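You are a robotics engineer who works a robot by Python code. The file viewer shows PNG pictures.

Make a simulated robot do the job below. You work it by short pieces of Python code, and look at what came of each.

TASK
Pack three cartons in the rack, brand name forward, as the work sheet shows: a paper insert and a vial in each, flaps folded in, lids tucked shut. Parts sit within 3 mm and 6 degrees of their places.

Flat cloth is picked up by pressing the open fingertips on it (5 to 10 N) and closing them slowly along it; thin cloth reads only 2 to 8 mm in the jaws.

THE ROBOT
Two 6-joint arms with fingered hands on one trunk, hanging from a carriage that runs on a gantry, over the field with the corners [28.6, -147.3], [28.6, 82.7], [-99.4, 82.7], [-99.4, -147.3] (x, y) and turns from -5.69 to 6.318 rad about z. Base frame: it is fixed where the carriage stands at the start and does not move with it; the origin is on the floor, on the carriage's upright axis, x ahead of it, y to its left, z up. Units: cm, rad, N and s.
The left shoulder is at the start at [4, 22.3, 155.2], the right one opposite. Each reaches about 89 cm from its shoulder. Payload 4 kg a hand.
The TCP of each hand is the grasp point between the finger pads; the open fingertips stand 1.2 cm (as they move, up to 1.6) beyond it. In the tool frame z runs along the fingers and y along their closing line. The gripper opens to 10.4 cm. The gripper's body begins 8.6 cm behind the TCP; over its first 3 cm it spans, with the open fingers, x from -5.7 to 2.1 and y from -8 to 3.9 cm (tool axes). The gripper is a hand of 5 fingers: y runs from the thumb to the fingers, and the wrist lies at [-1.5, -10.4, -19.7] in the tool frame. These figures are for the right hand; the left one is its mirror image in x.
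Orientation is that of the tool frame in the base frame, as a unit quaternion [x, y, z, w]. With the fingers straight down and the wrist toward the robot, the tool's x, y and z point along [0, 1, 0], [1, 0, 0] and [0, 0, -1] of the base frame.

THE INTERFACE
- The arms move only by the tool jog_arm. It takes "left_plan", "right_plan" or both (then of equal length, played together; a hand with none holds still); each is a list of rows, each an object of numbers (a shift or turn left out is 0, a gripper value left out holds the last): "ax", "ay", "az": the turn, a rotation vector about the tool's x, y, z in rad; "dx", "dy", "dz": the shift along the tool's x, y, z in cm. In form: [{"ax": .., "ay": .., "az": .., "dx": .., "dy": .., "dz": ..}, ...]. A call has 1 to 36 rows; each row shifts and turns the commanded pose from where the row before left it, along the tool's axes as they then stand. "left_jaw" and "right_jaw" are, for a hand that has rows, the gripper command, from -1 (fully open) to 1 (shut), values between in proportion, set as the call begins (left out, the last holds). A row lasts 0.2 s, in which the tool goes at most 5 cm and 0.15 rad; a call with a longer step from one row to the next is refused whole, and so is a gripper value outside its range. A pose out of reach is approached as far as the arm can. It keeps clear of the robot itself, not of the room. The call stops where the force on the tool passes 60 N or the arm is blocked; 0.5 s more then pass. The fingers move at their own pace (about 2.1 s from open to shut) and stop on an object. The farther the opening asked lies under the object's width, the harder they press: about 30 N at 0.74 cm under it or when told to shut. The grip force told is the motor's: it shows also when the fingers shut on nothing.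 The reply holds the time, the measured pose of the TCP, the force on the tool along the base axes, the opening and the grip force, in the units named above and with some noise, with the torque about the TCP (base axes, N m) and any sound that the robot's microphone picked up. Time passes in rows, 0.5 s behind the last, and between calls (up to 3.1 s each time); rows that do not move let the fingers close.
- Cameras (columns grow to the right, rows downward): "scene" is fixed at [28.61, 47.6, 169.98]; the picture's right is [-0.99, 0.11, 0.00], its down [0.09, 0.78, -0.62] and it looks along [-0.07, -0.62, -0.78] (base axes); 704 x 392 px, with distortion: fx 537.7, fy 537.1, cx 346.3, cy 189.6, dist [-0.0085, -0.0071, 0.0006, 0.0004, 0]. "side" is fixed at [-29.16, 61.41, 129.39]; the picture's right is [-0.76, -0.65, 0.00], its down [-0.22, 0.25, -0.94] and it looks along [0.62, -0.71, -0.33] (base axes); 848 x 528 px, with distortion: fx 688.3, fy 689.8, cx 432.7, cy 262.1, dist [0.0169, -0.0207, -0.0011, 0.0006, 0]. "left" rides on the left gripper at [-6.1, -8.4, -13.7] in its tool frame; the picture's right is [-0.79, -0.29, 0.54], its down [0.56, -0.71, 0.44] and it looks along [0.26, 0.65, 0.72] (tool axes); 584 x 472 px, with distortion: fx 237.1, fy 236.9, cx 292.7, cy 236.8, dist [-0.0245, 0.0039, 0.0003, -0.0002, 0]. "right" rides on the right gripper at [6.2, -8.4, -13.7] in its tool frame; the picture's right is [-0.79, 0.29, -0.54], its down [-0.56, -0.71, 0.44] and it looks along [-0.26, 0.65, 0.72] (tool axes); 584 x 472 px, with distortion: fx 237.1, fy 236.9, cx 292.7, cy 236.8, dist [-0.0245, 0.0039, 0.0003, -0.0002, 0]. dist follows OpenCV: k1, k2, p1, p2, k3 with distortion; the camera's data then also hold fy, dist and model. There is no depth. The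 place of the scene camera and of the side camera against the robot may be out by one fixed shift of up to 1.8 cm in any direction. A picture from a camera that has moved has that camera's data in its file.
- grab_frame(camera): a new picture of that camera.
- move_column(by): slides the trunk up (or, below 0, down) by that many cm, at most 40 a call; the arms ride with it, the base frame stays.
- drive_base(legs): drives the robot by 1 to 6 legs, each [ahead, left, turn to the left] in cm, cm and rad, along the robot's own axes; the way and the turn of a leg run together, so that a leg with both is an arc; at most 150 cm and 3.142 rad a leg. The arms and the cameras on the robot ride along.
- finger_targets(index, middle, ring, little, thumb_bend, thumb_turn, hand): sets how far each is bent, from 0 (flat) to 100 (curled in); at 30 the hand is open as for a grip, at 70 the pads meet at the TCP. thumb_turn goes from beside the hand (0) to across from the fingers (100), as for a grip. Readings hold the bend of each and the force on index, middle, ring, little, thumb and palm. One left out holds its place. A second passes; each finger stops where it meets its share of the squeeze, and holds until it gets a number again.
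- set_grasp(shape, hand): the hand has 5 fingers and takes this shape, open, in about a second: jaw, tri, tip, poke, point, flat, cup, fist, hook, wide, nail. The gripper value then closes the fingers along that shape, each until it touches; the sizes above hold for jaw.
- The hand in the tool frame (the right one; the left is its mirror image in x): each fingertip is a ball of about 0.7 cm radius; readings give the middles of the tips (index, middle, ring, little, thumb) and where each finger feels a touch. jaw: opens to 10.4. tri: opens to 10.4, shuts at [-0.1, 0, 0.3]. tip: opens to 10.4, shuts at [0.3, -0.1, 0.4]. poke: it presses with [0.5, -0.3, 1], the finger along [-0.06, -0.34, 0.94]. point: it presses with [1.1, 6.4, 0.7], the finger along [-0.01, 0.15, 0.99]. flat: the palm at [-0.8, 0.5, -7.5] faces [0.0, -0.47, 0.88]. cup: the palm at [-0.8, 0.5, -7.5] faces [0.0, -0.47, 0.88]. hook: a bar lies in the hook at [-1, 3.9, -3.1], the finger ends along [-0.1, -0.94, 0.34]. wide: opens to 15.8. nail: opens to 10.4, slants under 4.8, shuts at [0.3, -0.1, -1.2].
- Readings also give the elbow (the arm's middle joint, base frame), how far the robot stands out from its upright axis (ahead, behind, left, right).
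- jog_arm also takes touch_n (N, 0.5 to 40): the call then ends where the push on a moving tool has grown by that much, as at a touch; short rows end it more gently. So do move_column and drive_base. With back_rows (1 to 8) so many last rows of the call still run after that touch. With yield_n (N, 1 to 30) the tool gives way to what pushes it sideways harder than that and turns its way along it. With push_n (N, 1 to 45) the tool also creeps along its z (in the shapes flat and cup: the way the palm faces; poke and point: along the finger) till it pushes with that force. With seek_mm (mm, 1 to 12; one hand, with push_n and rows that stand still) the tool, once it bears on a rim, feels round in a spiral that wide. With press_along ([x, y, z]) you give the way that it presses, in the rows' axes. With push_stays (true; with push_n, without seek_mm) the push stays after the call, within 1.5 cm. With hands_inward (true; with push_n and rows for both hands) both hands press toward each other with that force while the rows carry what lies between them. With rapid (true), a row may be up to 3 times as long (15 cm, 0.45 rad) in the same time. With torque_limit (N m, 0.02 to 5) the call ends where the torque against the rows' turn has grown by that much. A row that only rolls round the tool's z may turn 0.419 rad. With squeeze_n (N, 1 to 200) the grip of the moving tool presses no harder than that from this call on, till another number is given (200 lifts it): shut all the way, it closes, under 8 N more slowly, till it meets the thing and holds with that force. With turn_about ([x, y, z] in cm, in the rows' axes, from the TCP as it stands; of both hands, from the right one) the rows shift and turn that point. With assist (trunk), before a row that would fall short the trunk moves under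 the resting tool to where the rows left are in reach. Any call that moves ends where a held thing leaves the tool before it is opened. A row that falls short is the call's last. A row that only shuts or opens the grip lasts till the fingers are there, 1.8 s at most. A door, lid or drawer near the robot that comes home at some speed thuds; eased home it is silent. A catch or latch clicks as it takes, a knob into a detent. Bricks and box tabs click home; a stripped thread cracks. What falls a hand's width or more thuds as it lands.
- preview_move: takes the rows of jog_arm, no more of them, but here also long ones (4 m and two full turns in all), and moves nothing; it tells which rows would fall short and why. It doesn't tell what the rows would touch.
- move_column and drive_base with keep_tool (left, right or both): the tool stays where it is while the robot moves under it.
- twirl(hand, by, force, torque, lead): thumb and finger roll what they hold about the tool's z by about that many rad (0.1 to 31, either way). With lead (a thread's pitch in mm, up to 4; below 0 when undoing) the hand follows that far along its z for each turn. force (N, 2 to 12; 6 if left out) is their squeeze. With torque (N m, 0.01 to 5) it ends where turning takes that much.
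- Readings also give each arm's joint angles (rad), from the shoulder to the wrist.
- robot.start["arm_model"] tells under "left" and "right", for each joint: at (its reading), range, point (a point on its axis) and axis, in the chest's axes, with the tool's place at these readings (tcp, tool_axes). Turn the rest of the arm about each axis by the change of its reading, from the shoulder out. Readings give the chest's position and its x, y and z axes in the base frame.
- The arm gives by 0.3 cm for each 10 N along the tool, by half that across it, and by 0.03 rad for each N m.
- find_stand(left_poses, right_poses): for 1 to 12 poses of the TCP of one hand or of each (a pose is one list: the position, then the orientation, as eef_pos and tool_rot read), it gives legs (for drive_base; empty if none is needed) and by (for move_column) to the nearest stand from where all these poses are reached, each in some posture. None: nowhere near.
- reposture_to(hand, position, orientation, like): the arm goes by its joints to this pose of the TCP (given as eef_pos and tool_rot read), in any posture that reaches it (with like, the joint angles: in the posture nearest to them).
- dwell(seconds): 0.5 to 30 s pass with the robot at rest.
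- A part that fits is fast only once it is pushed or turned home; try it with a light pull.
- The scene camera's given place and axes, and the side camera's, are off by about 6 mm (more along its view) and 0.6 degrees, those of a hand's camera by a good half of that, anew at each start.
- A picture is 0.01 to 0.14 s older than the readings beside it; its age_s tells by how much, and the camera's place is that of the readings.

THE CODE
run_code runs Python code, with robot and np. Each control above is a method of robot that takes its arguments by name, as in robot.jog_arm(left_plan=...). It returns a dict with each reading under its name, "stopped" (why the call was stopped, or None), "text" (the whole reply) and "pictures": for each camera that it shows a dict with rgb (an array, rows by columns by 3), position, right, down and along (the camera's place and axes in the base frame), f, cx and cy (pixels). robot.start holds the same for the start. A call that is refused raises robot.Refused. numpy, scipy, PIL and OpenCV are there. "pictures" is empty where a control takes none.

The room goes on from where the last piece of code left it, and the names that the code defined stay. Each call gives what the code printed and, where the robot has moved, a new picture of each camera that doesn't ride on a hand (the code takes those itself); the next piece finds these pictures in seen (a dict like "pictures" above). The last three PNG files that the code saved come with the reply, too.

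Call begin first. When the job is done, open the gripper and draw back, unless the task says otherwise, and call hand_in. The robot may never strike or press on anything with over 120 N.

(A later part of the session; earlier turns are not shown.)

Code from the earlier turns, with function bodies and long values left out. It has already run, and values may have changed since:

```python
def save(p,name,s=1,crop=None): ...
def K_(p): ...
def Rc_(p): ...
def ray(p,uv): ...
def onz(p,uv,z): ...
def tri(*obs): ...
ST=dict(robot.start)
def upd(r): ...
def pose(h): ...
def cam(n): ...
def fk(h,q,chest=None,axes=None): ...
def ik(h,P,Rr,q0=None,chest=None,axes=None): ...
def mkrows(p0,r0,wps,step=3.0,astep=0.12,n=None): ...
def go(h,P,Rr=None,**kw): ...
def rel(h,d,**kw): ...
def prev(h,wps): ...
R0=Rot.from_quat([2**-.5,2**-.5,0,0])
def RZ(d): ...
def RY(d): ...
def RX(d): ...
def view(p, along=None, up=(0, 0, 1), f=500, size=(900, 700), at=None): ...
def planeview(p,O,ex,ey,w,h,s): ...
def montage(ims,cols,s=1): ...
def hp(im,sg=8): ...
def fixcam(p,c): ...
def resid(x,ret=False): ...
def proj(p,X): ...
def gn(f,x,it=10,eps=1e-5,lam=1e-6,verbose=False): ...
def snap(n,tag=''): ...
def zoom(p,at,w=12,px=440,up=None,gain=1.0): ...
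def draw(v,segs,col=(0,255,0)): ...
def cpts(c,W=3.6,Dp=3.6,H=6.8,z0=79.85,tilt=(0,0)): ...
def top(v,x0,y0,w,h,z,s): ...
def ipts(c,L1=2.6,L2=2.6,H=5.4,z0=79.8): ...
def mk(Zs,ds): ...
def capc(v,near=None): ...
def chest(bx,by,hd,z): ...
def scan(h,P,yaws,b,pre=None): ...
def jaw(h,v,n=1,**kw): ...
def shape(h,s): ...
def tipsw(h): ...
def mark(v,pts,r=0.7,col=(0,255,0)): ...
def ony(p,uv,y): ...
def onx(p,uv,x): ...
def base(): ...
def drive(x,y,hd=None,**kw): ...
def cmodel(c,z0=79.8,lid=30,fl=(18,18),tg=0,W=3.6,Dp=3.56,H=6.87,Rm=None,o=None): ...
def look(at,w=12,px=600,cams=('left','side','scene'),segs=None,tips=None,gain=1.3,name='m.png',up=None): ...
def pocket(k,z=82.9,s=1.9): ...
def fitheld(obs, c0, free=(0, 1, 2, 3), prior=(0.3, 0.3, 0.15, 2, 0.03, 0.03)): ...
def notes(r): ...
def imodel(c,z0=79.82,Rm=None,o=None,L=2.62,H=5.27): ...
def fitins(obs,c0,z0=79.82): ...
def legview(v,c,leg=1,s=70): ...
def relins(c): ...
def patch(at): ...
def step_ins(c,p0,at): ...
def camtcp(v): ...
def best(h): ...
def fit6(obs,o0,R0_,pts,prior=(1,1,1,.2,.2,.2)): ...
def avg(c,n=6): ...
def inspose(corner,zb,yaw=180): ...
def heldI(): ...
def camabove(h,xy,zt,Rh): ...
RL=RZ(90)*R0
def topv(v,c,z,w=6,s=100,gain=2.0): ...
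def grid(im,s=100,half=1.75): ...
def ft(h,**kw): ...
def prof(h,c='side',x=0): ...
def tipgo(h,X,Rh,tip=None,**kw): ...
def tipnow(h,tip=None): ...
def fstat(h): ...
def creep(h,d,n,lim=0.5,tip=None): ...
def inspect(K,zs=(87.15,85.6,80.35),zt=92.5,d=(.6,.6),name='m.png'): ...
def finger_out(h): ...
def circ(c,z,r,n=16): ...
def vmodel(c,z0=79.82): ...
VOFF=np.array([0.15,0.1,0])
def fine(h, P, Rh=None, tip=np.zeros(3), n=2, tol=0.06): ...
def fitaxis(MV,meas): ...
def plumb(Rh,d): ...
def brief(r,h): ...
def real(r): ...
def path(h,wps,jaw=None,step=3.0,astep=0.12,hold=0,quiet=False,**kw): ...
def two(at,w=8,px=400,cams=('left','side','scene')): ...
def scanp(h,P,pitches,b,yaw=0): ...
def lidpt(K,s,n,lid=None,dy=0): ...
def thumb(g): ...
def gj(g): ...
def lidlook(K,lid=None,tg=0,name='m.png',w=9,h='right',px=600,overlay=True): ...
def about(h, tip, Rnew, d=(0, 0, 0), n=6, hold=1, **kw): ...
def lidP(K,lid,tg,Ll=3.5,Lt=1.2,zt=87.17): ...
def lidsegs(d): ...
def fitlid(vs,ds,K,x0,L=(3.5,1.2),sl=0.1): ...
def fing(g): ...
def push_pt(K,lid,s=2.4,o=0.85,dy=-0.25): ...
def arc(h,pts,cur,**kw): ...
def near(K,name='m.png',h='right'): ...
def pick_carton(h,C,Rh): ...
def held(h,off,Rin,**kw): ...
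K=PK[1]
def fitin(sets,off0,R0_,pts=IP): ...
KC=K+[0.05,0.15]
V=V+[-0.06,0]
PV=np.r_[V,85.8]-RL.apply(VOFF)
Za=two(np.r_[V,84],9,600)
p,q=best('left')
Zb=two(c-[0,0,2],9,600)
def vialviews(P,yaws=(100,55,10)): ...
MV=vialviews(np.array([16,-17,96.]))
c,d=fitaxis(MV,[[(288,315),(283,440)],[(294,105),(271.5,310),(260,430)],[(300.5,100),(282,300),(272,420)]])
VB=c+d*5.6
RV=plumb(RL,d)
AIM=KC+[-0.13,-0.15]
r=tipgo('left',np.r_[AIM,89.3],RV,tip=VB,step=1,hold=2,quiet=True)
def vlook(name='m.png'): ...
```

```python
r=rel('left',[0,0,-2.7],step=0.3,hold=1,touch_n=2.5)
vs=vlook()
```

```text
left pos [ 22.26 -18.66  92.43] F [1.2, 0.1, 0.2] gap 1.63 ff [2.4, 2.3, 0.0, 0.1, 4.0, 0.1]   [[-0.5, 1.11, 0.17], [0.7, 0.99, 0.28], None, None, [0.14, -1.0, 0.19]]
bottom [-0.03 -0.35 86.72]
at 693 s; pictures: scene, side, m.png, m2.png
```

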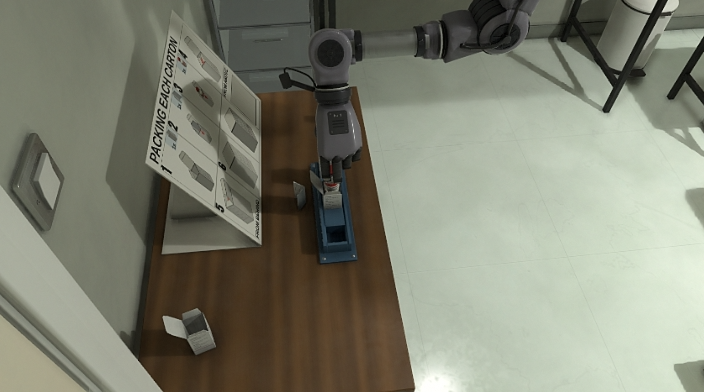

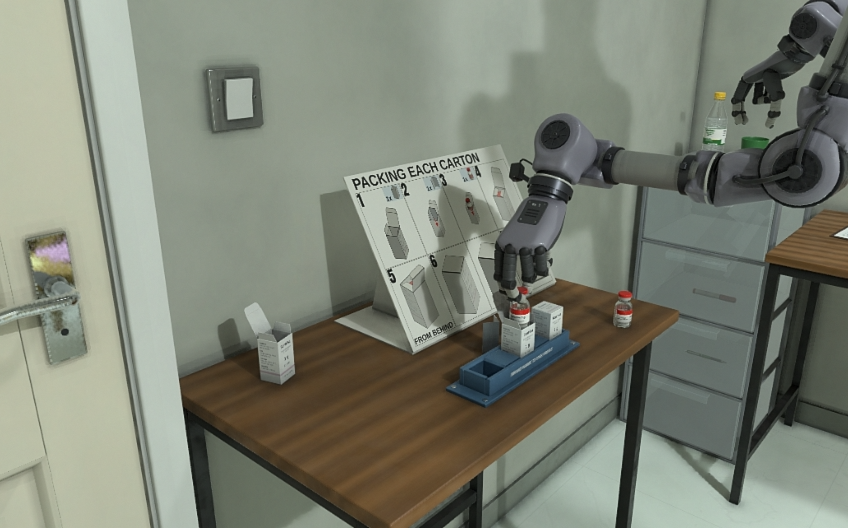

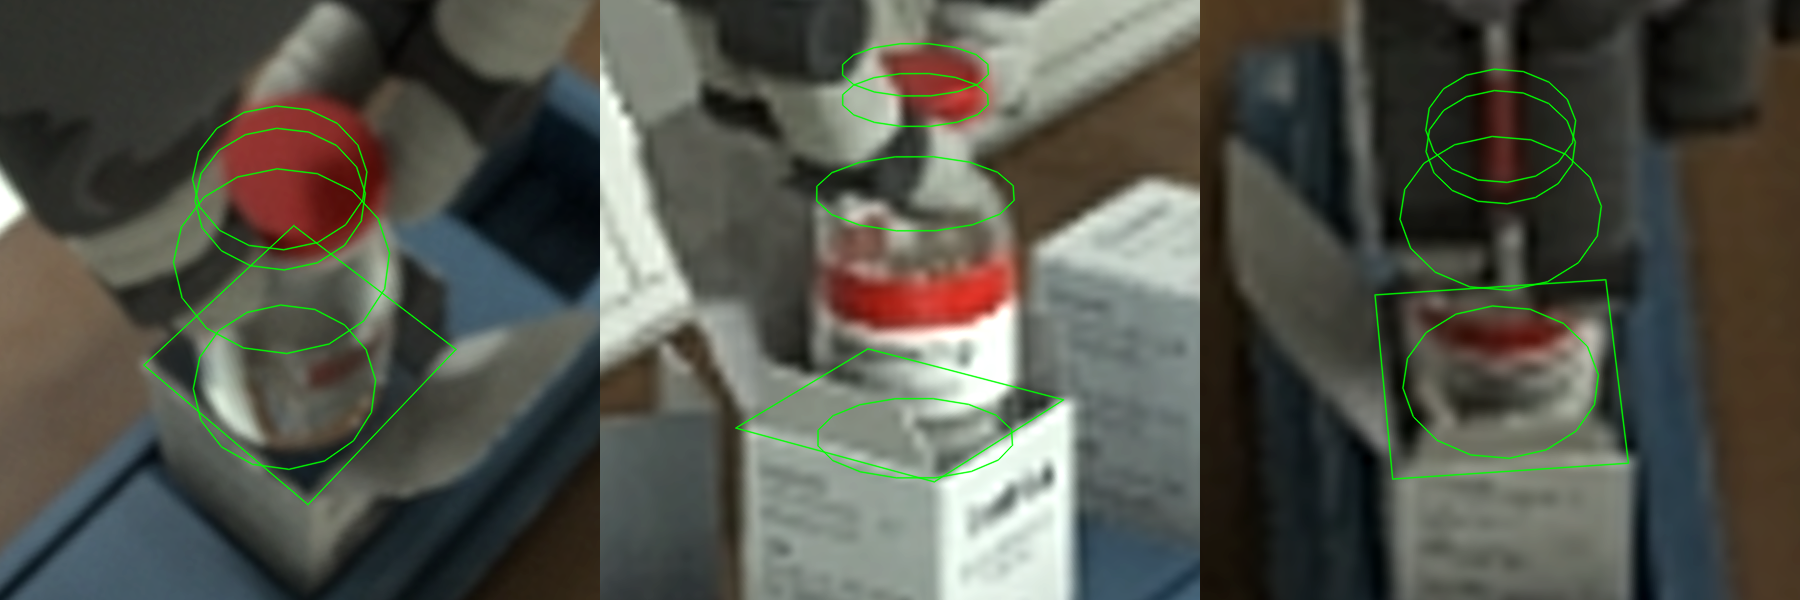

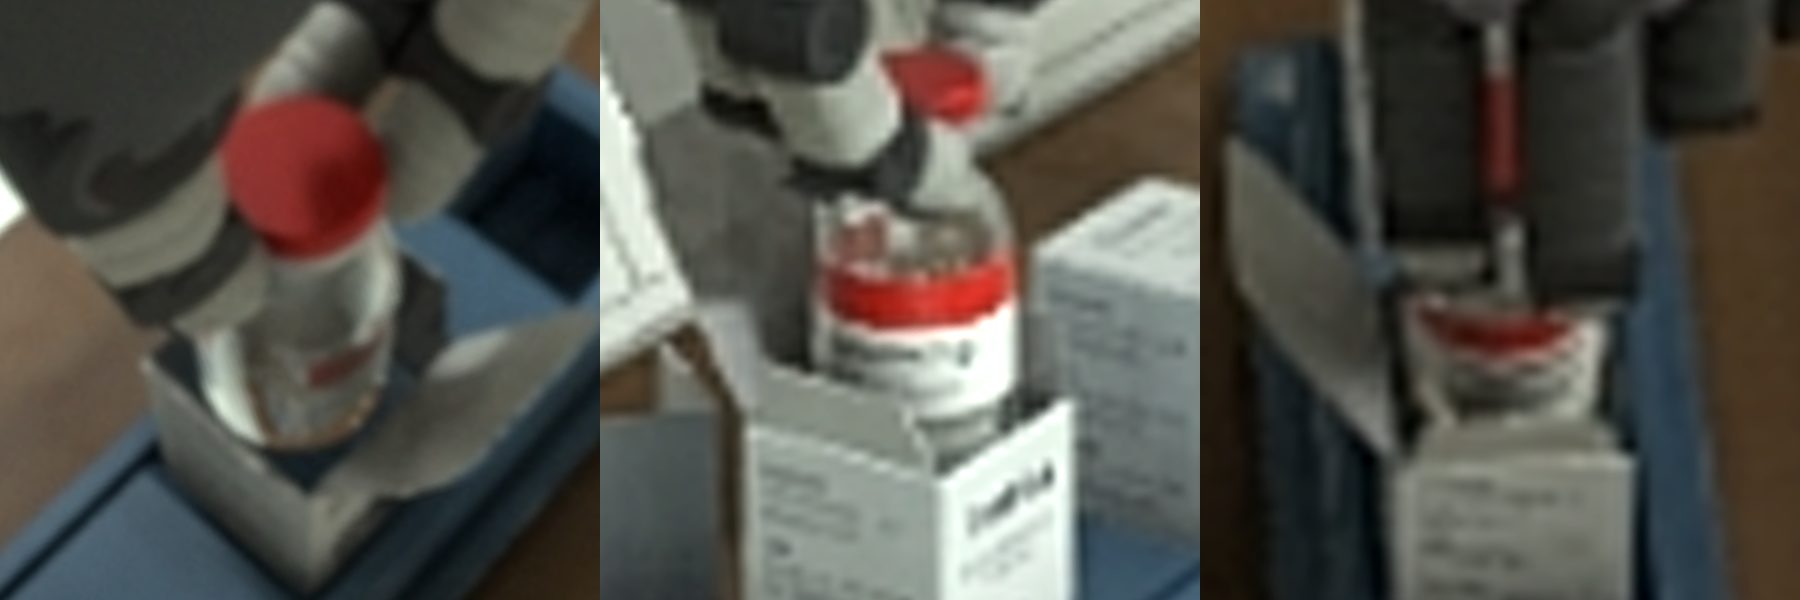

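```python
r=rel('left',[-0.08,0,-0.3],step=0.3,hold=0,quiet=True)
r=rel('left',[0,0,-1.5],step=0.25,hold=1,touch_n=2.0)
if not r['stopped']: r=rel('left',[0,0,-1.0],step=0.2,hold=1,touch_n=2.0)
vs=vlook()
```

```text
left pos [ 22.2  -18.71  90.64] F [0.2, 0.6, -0.1] gap 1.63 ff [2.5, 2.2, 0.0, 0.0, 4.0, 0.0]   [[-0.48, 1.06, 0.27], [0.7, 0.95, 0.25], None, None, [0.15, -0.89, 0.26]]
left pos [ 22.25 -18.63  89.63] F [-0.7, 0.4, -0.2] gap 1.63 ff [2.5, 2.3, 0.0, 0.1, 4.0, 0.0]   [[-0.53, 1.07, 0.24], [0.73, 1.02, 0.27], None, None, [0.12, -0.91, 0.25]]
bottom [-0.07 -0.34 83.94]
at 697 s; pictures: scene, side, m.png, m2.png
```

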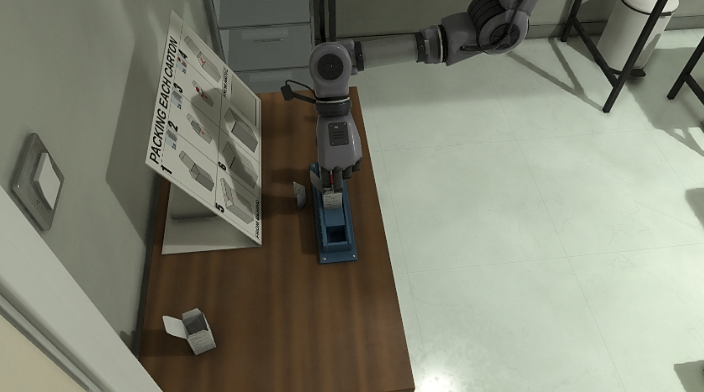

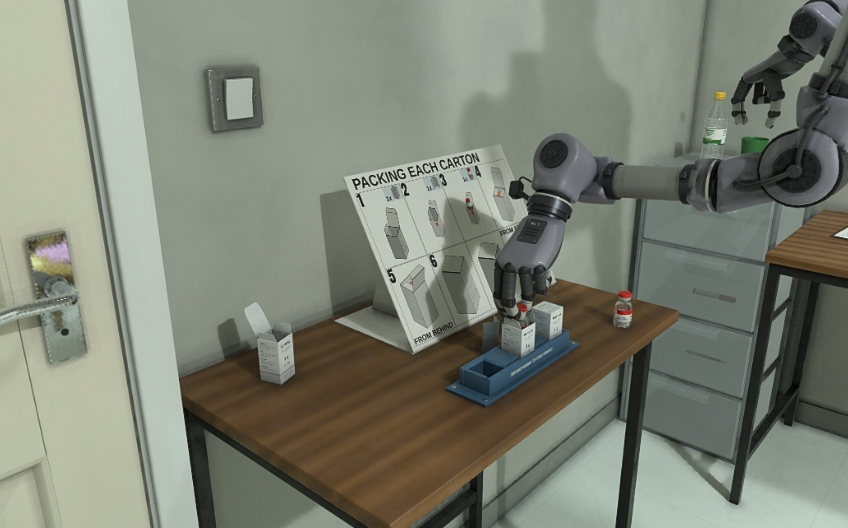

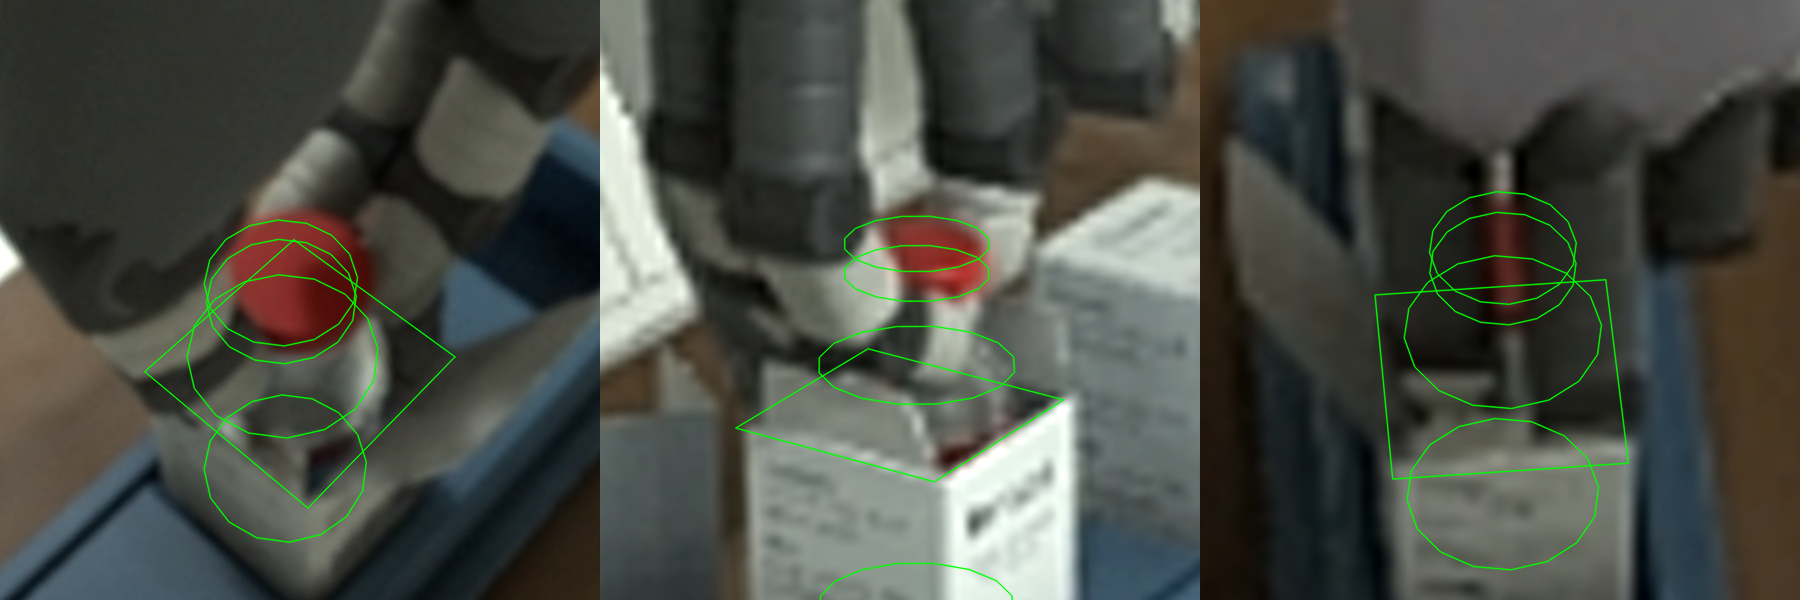

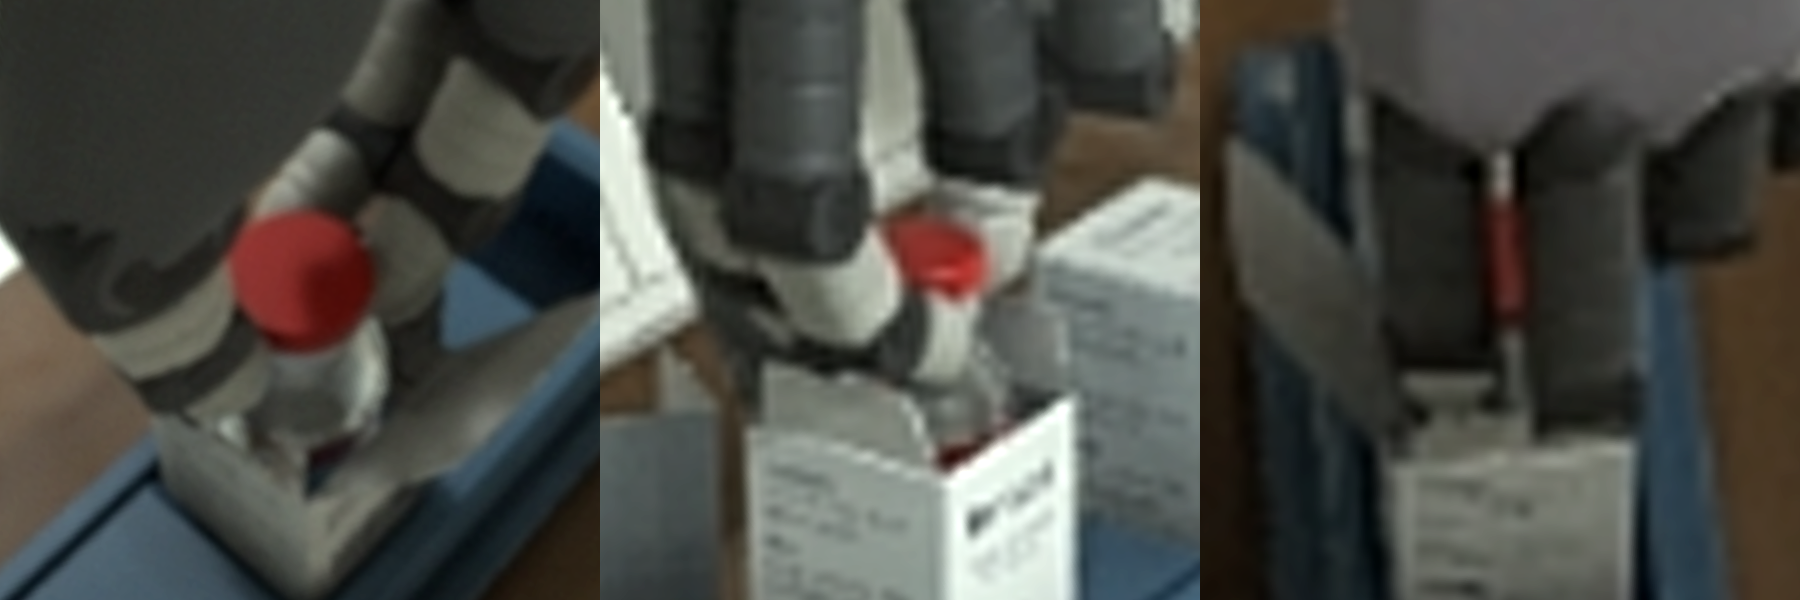

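```python
r=jaw('left',0.5,5);brief(r,'left')
r=rel('left',[0,0,3],step=0.6,hold=1)
r=go('left',pose('left')[0]+[0,0,1],RL,step=1,hold=0,quiet=True)
v=inspect(K,zs=(87.15,86.3,85.6))
```

```text
left pos [ 22.26 -18.65  89.65] F [0.13, 0.01, -0.2] gap 2.67 ff [0.0, 0.0, 0.0, 0.0, 0.0, 0.0]   
left pos [ 22.08 -18.42  92.59] F [0.2, -0.4, 0.8] gap 2.71 ff [0.0, 0.0, 0.0, 0.1, 0.1, 0.0]   
[ 22.17 -17.94 105.91]
at 703 s; pictures: scene, side, m.png
```

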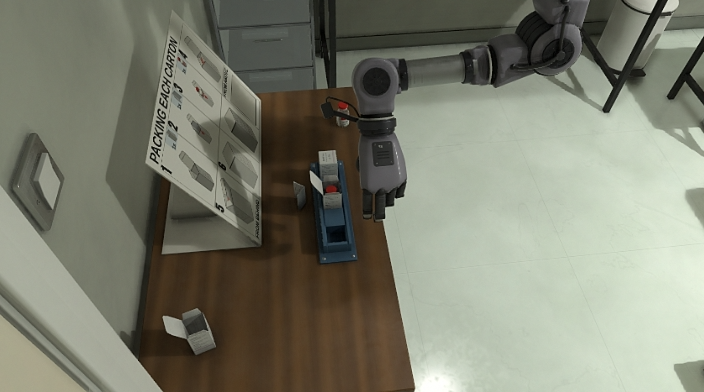

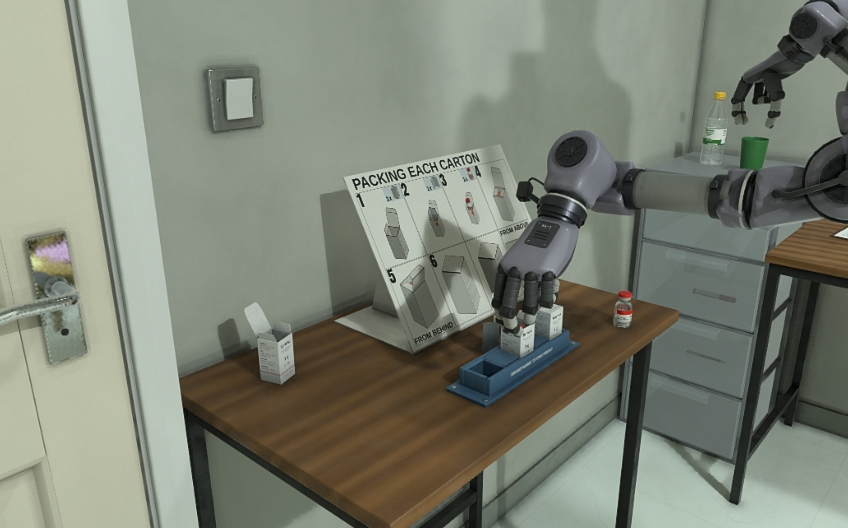

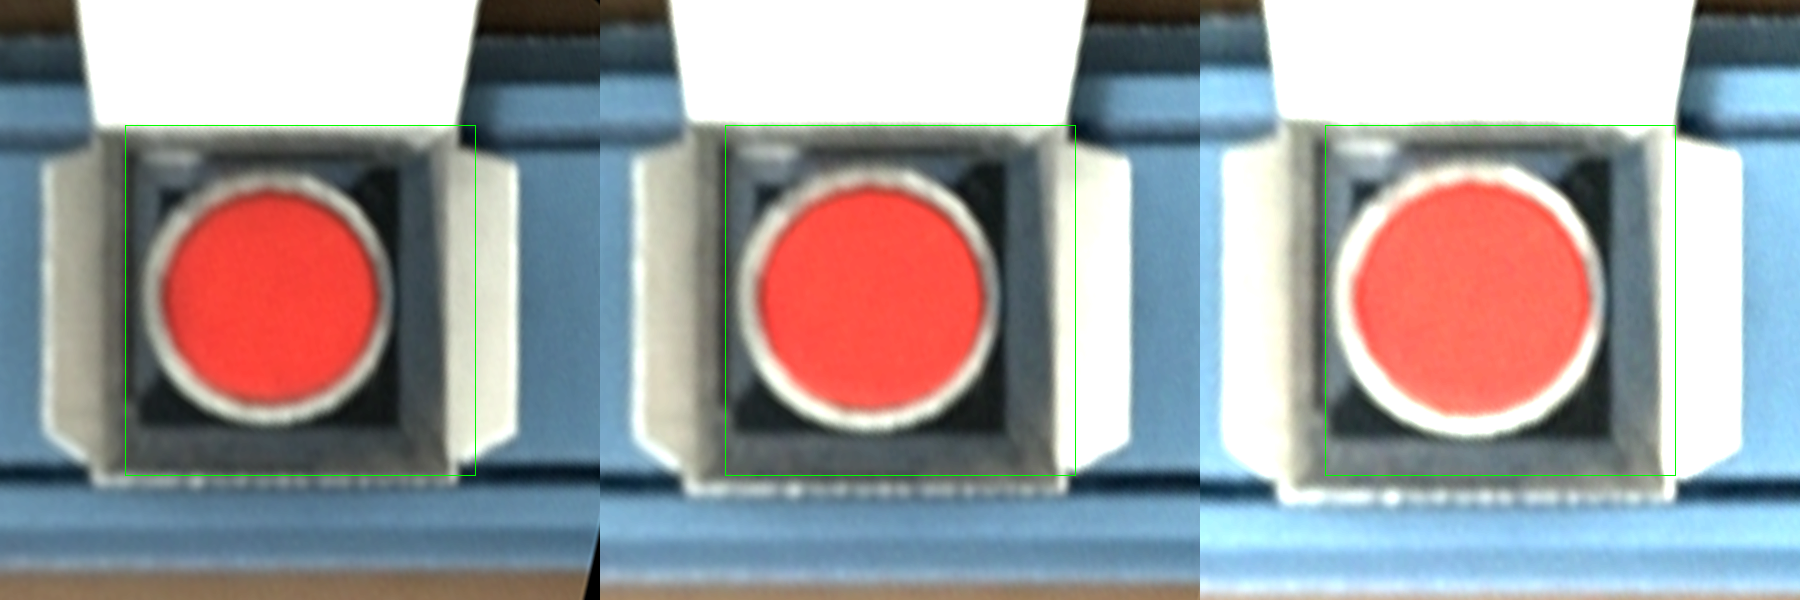

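```python
KC=K+[0.0,0.1]
r=go('left',np.r_[KC+[0.05,0],92.5],RL,step=1.5,hold=2,jaw=-0.15,quiet=True)
r=go('left',np.r_[KC+[0.05,0],90],RL,step=1,hold=2,quiet=True);print(fine('left',np.r_[KC+[0.05,0],90]))
r=rel('left',[0,0,-1.25],step=0.25,hold=1,touch_n=2)
print(best('left')[0],(tipsw('left')-np.r_[KC,0]).round(2)[[0,1,4]].tolist())
vs=look(np.r_[KC,88],9,600,gain=1.3)
```

```text
[0.03 0.02 0.06]
left pos [ 22.04 -18.27  88.94] F [0.5, -0.9, 0.3] gap 5.83 ff [0.0, 0.1, 0.0, 0.0, 0.1, 0.0]   
[ 21.95 -18.22  88.88] [[0.93, 3.76, 88.52], [-0.97, 3.8, 88.51], [0.1, -3.82, 88.56]]
at 709 s; pictures: scene, side, m.png
```

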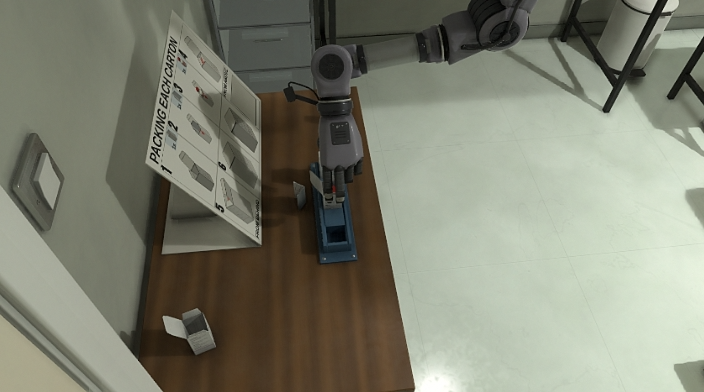

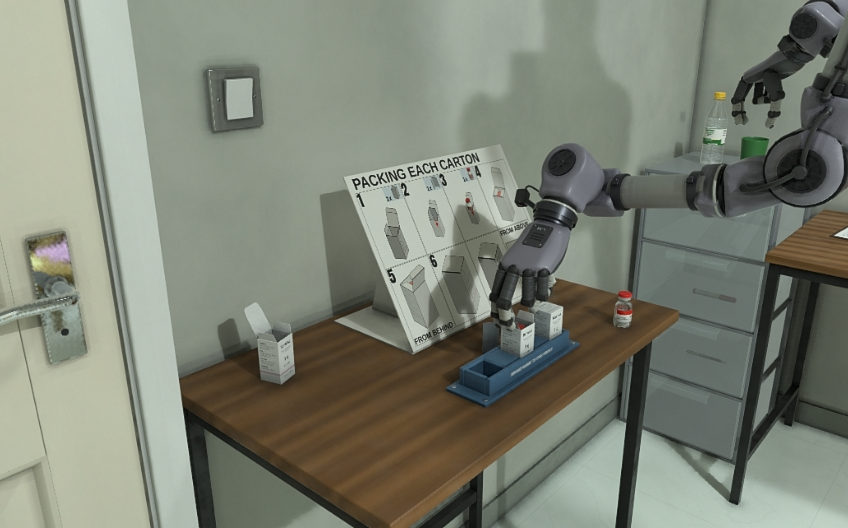

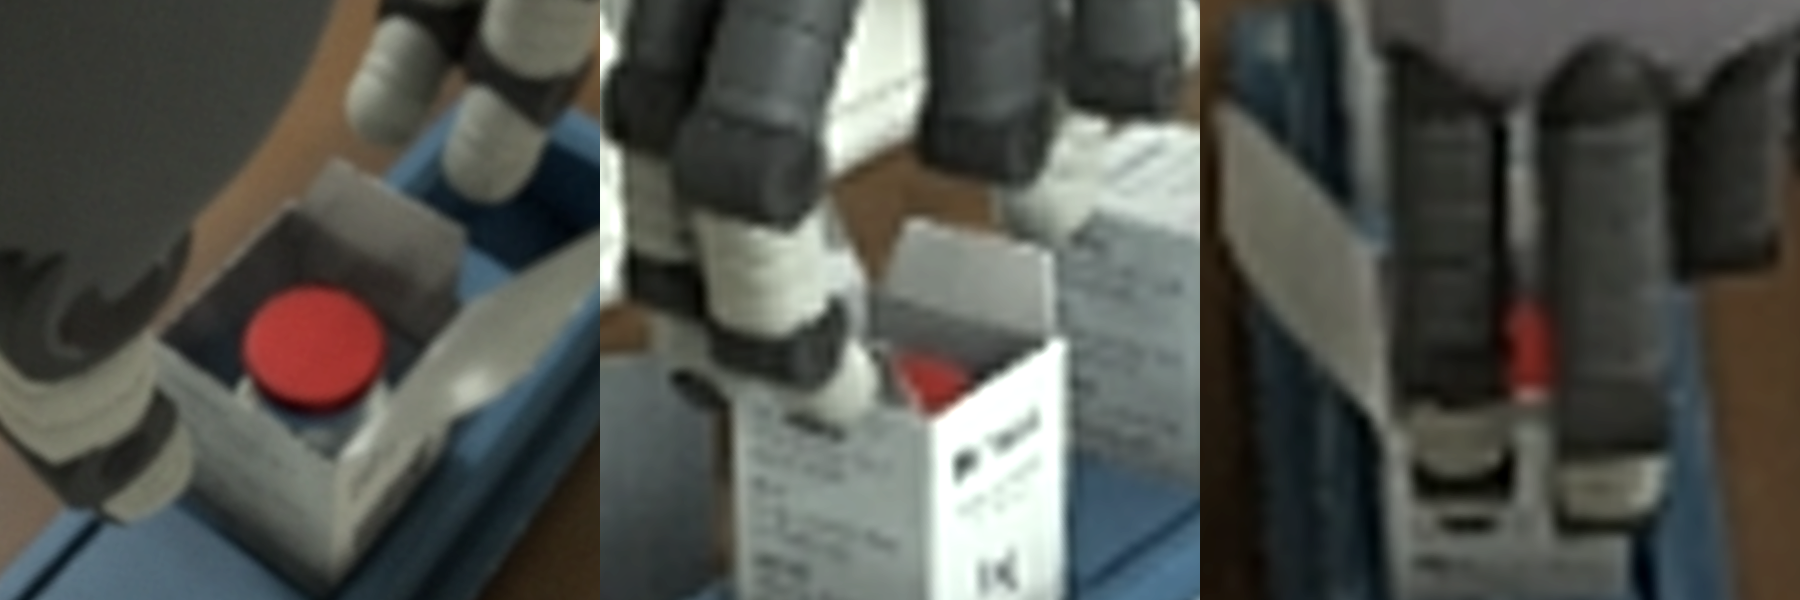

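```python
r=rel('left',[0.05,0,-0.15],step=0.25,hold=0,quiet=True)
ims=[]
for v in (0.12,0.3,0.45,0.58):
    jaw('left',v,3);print(v,ST['left_finger_gap'],ST['left_finger forces'],ST.get('left_touch') if fstat('left')>.2 else '')
    ims.append(zoom(snap('left'),np.r_[KC,88],7,450,gain=1.5))
    if fstat('left')>2: break
save(montage(ims,4),'m.png');print(best('left')[0])
```

```text
0.12 4.65 [0.0, 0.0, 0.0, 0.1, 0.0, 0.0] 
0.3 3.75 [0.0, 0.0, 0.0, 0.0, 0.0, 0.0] 
0.45 2.76 [0.0, 0.0, 0.0, 0.1, 0.0, 0.1] 
0.58 2.14 [0.1, 0.0, 0.0, 0.1, 0.0, 0.0] 
[ 21.81 -18.21  88.71]
at 715 s; pictures: scene, side, m.png
```

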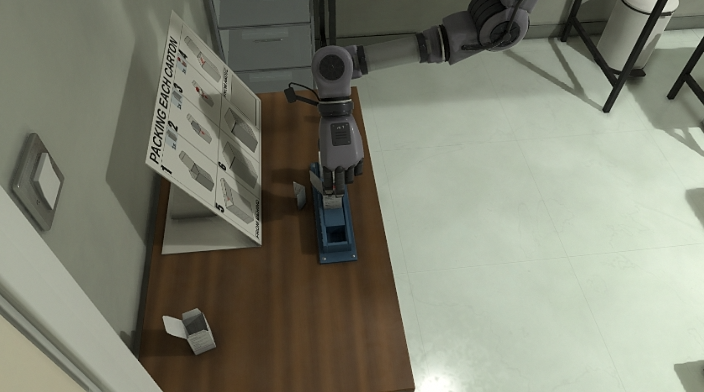

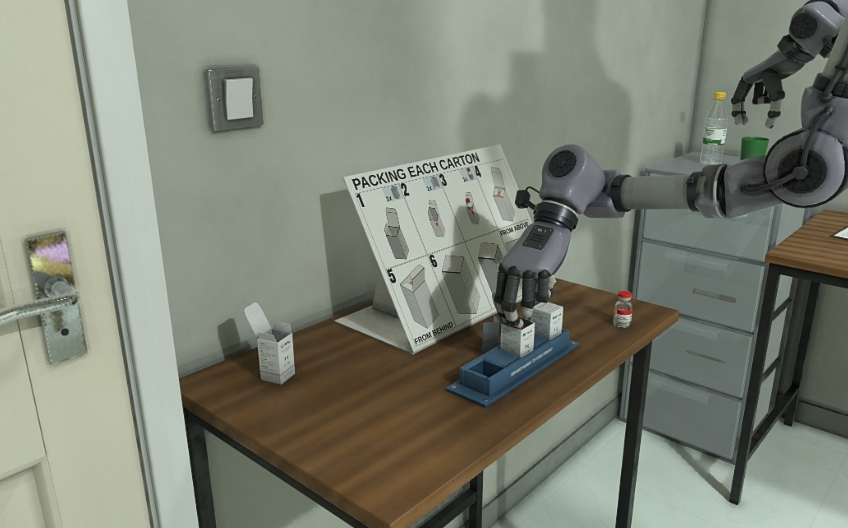

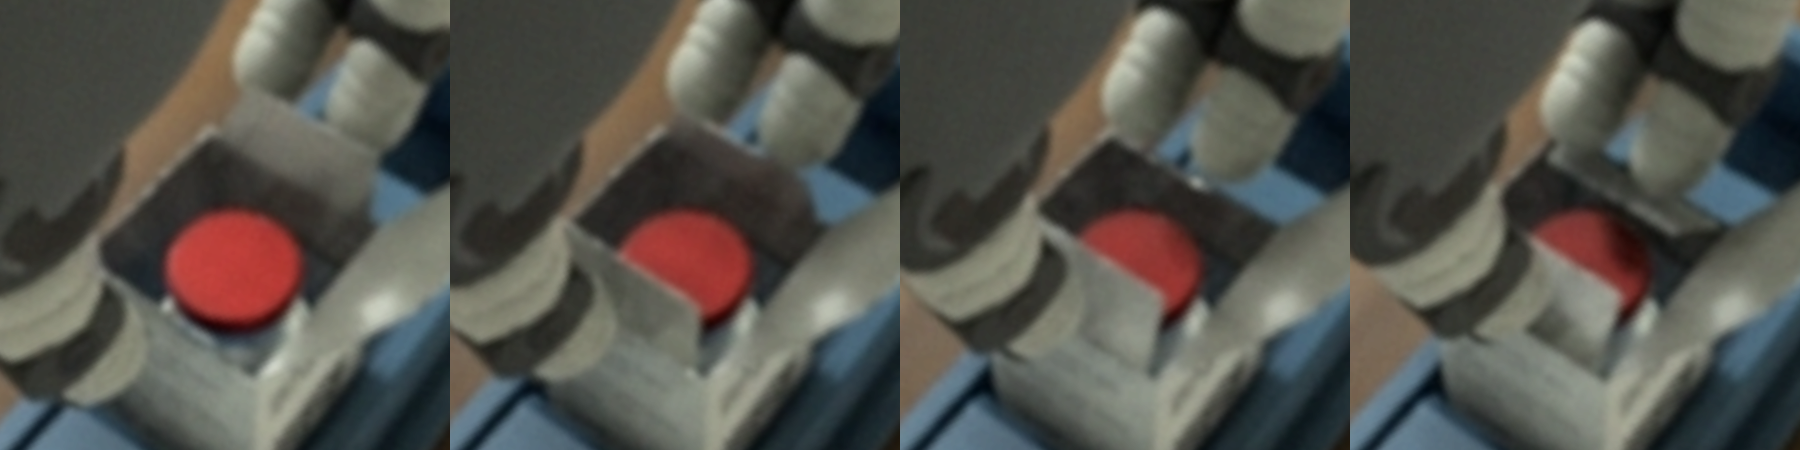

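```python
ims=[]
for v in (0.72,0.88):
    r=jaw('left',v,3);print(v,ST['left_finger_gap'],ST['left_finger forces'],[l for l in notes(r)])
    ims.append(zoom(snap('left'),np.r_[KC,88],7,450,gain=1.5))
for i in range(3):
    r=rel('left',[0,0,-0.15],step=0.15,hold=1,touch_n=2.5)
    ims.append(zoom(snap('left'),np.r_[KC,88],7,450,gain=1.5))
    if r['stopped'] or fstat('left')>1: break
ims.append(zoom(snap('side'),np.r_[KC,88],7,450,gain=1.1))
save(montage(ims,3),'m.png');print(best('left')[0])
```

```text
0.72 1.38 [0.0, 0.1, 0.0, 0.1, 0.1, 0.0] ['left_mean force: [-0.04, 0.03, 0.12]', 'right_mean force: [0.02, -0.11, -0.02]']
0.88 0.72 [0.0, 0.0, 0.0, 0.0, 0.0, 0.0] ['left_mean force: [-0.13, -0.12, -0.03]', 'right_mean force: [-0.29, -0.03, 0.03]']
left pos [ 22.13 -18.22  88.51] F [-0.5, -0.8, -0.1] gap 0.73 ff [0.2, 0.0, 0.1, 0.0, 0.1, 0.1]   
left pos [ 22.16 -18.2   88.49] F [0.0, 0.7, 1.3] gap 0.73 ff [0.0, 0.0, 0.0, 0.1, 0.8, 0.0] STOP: stopped in row 2 (left hand): the force on the tool changed by as much as was asked; the c [None, None, None, None, [-0.34, -1.4, 1.16]]
   > heard: thud
[ 21.92 -18.15  88.44]
at 719 s; pictures: scene, side, m.png
```

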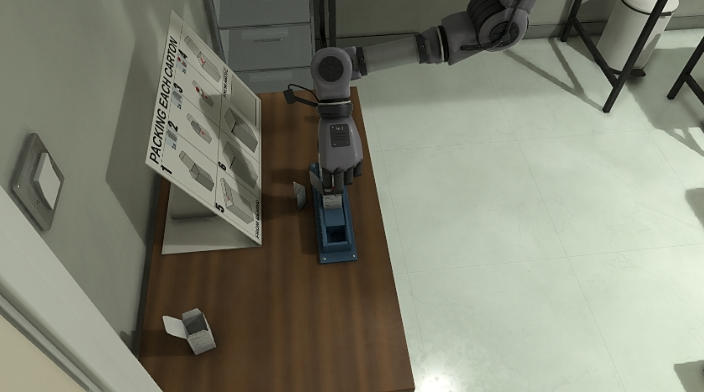

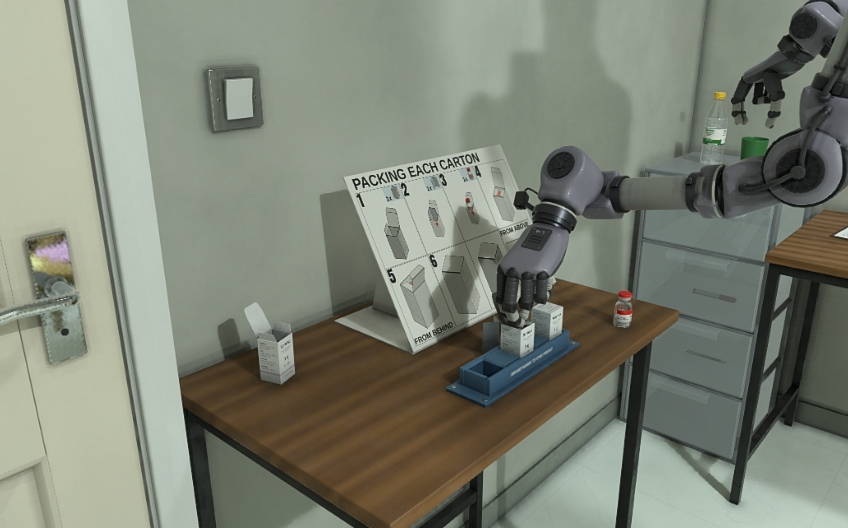

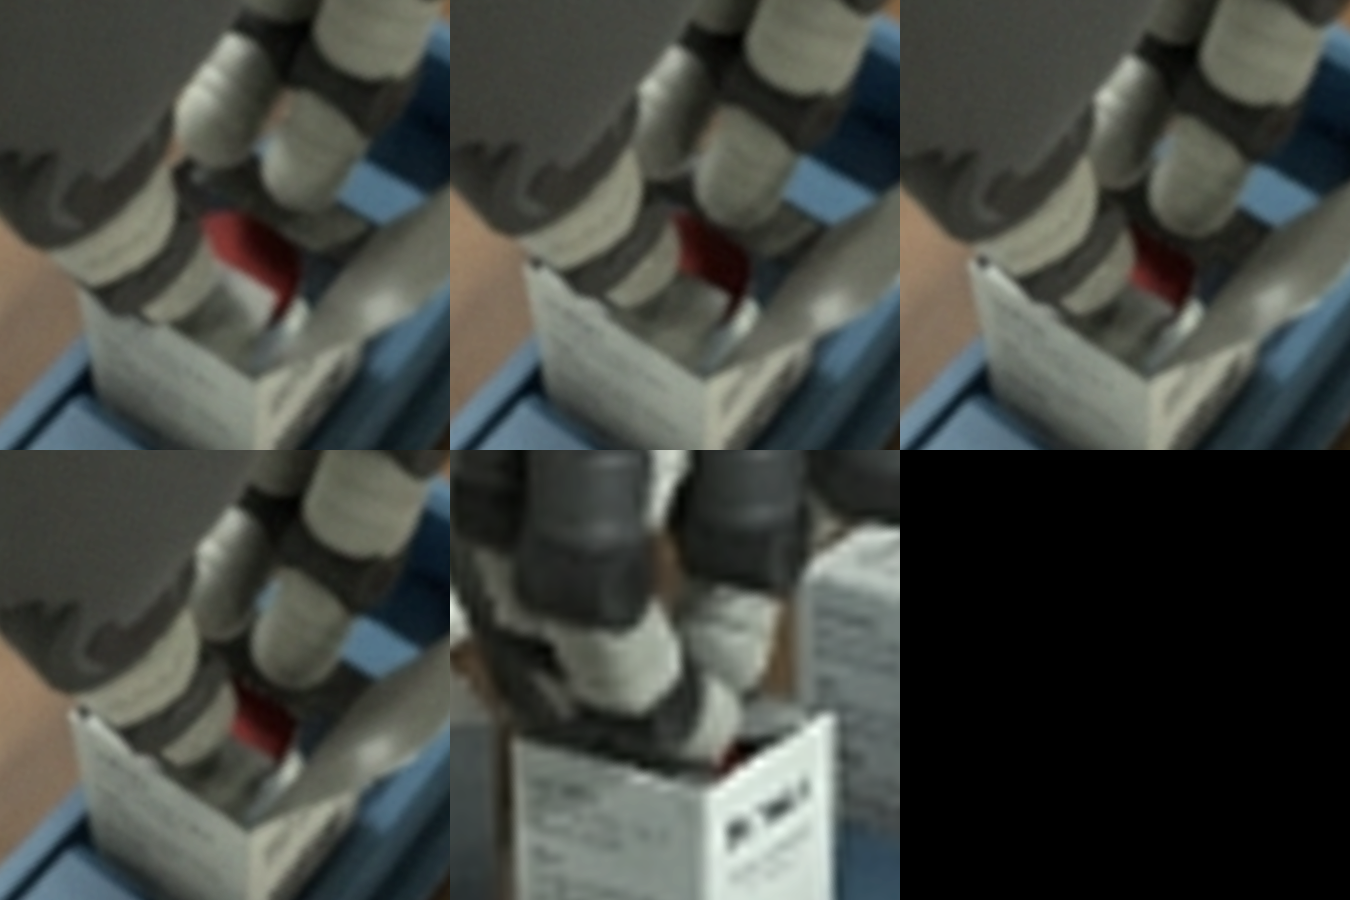

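```python
r=rel('left',[0,0,4],step=0.8,hold=2)
vs=look(np.r_[KC,87.5],7,600,gain=1.3,segs=cmodel([*KC,0],z0=80.27,fl=(-90,-90),lid=None)[12:]);save(montage(vs,3),'m2.png')
```

```text
left pos [ 22.08 -18.12  92.52] F [-0.24, 0.05, -0.05] gap 0.73 ff [0.0, 0.1, 0.0, 0.1, 0.0, 0.0]
at 721 s; pictures: scene, side, m.png, m2.png
```

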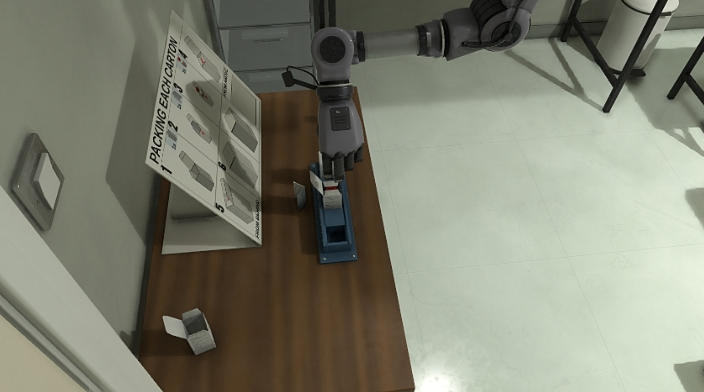

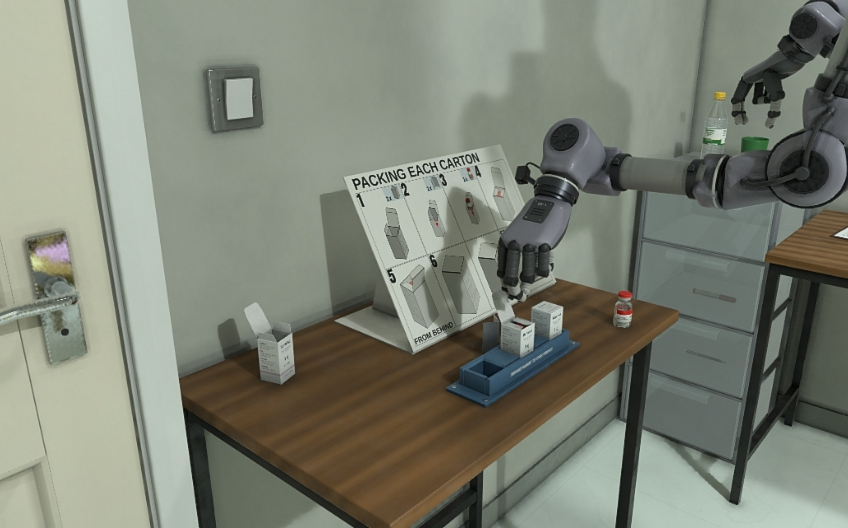

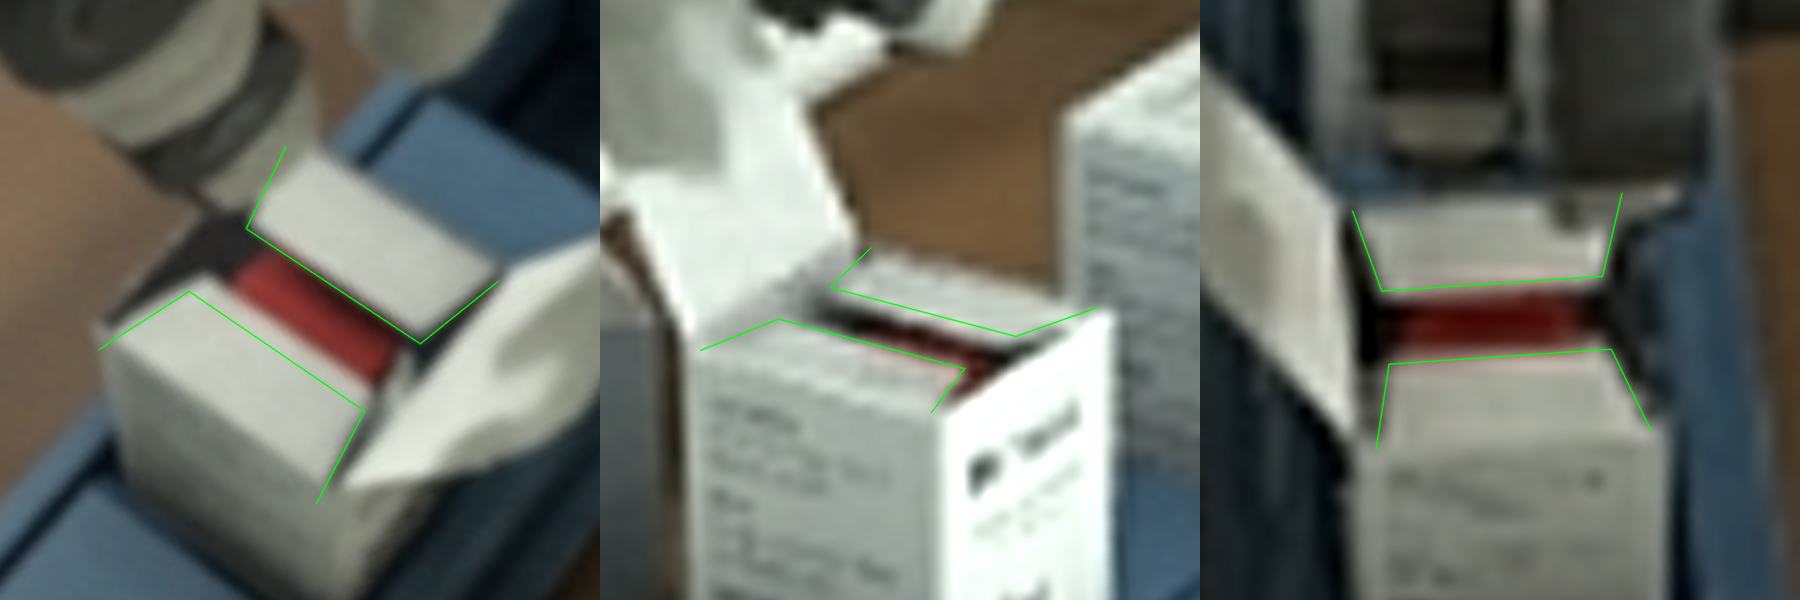

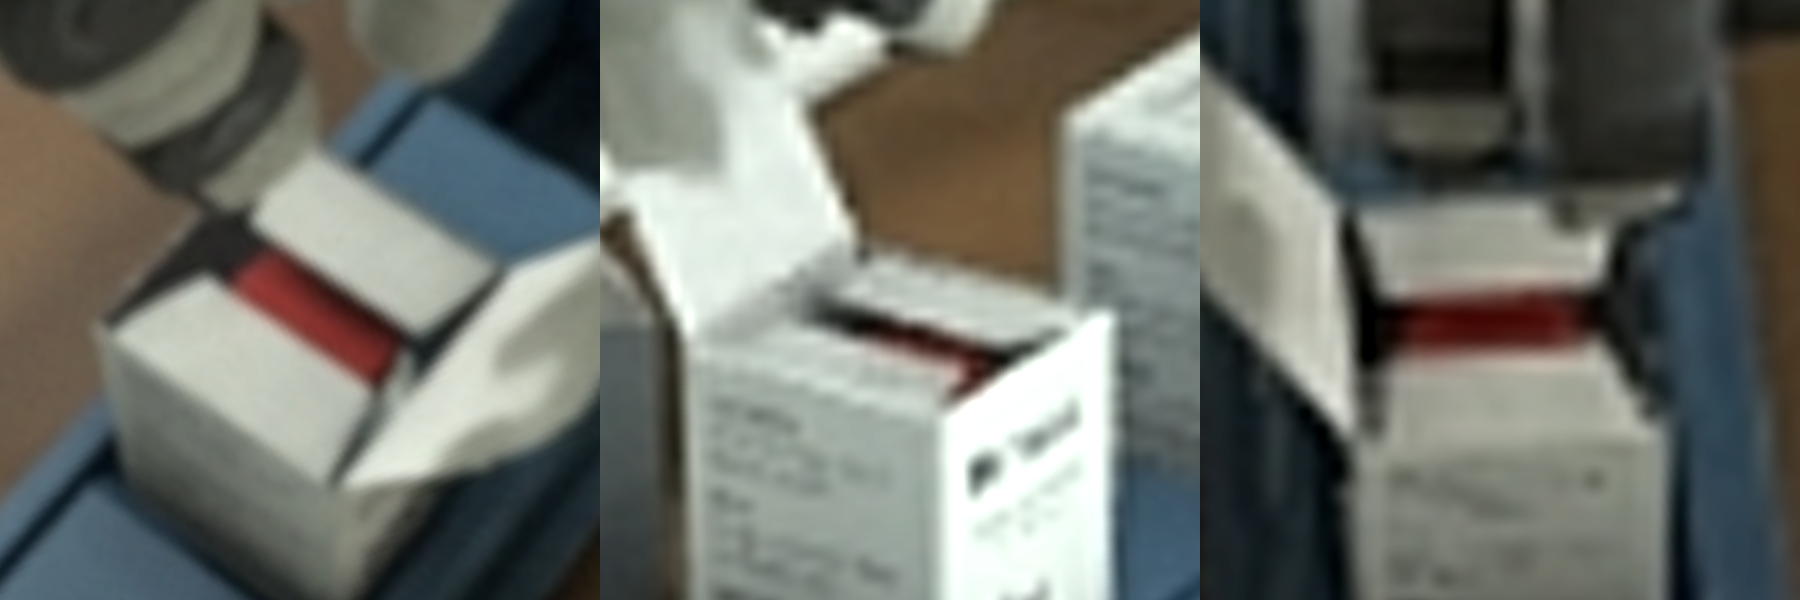

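```python
KC=K+[-0.04,0.03]
bx,by,hd=base()
r=path('left',[(np.array([20,-18,102]),RL),(np.array([bx+35,by+34,102]),RZ(30)*R0),(np.array([bx+33,by+30,102]),R0)],step=2.5,astep=0.13,hold=1)
r=drive(-33,K[1]+28.5,0)
print(pose('left')[0],pose('right')[0])
r=upd(robot.move_column(by=122-ST['chest position'][2]));print(ST['chest position'],pose('left')[0],pose('right')[0],r['stopped'])
print(ST['right_shape'],ST['right_finger_gap'],ST['right_joint angles'])
prev('right',[(np.array([2,-20,97]),R0),(np.array([20,K[1],97]),R0),(np.array([24,K[1],90]),R0),(np.array([24,K[1],90]),RY(-53)*R0)])
```

```text
left pos [ 12.9  -25.07 101.92] F [0.4, 0.1, 0.3] gap 0.73 ff [0.0, 0.0, 0.0, 0.1, 0.1, 0.0]   
base [-32.53   8.67  -1.22] None []
[  1.29  38.09 101.88] [ -0.15 -23.36 111.09]
[-32.51, 8.67, 121.98] [ 1.2  38.19 77.12] [ -0.17 -23.39  86.27] None
tri 5.06 [-0.276, 0.019, 0.0, 2.51, -0.229, -1.63, 0.33]
right hand would fall short: row 1, 2, 3, 4 (row 1: joint 3 at its end (1 is at the shoulder); short by 5.6 cm and 0.209 rad; another posture of the arm reaches the last pose; with assist the robot looks for a place from which the rows are in reach)
right fingertips at the last pose, as now bent (base frame): [[26.3, -17.6, 92.2], [26.4, -19.4, 92.3], [19.3, -21.0, 92.6], [18.6, -22.6, 92.9], [22.3, -18.5, 87.1]]
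at 733 s; pictures: scene, side
```

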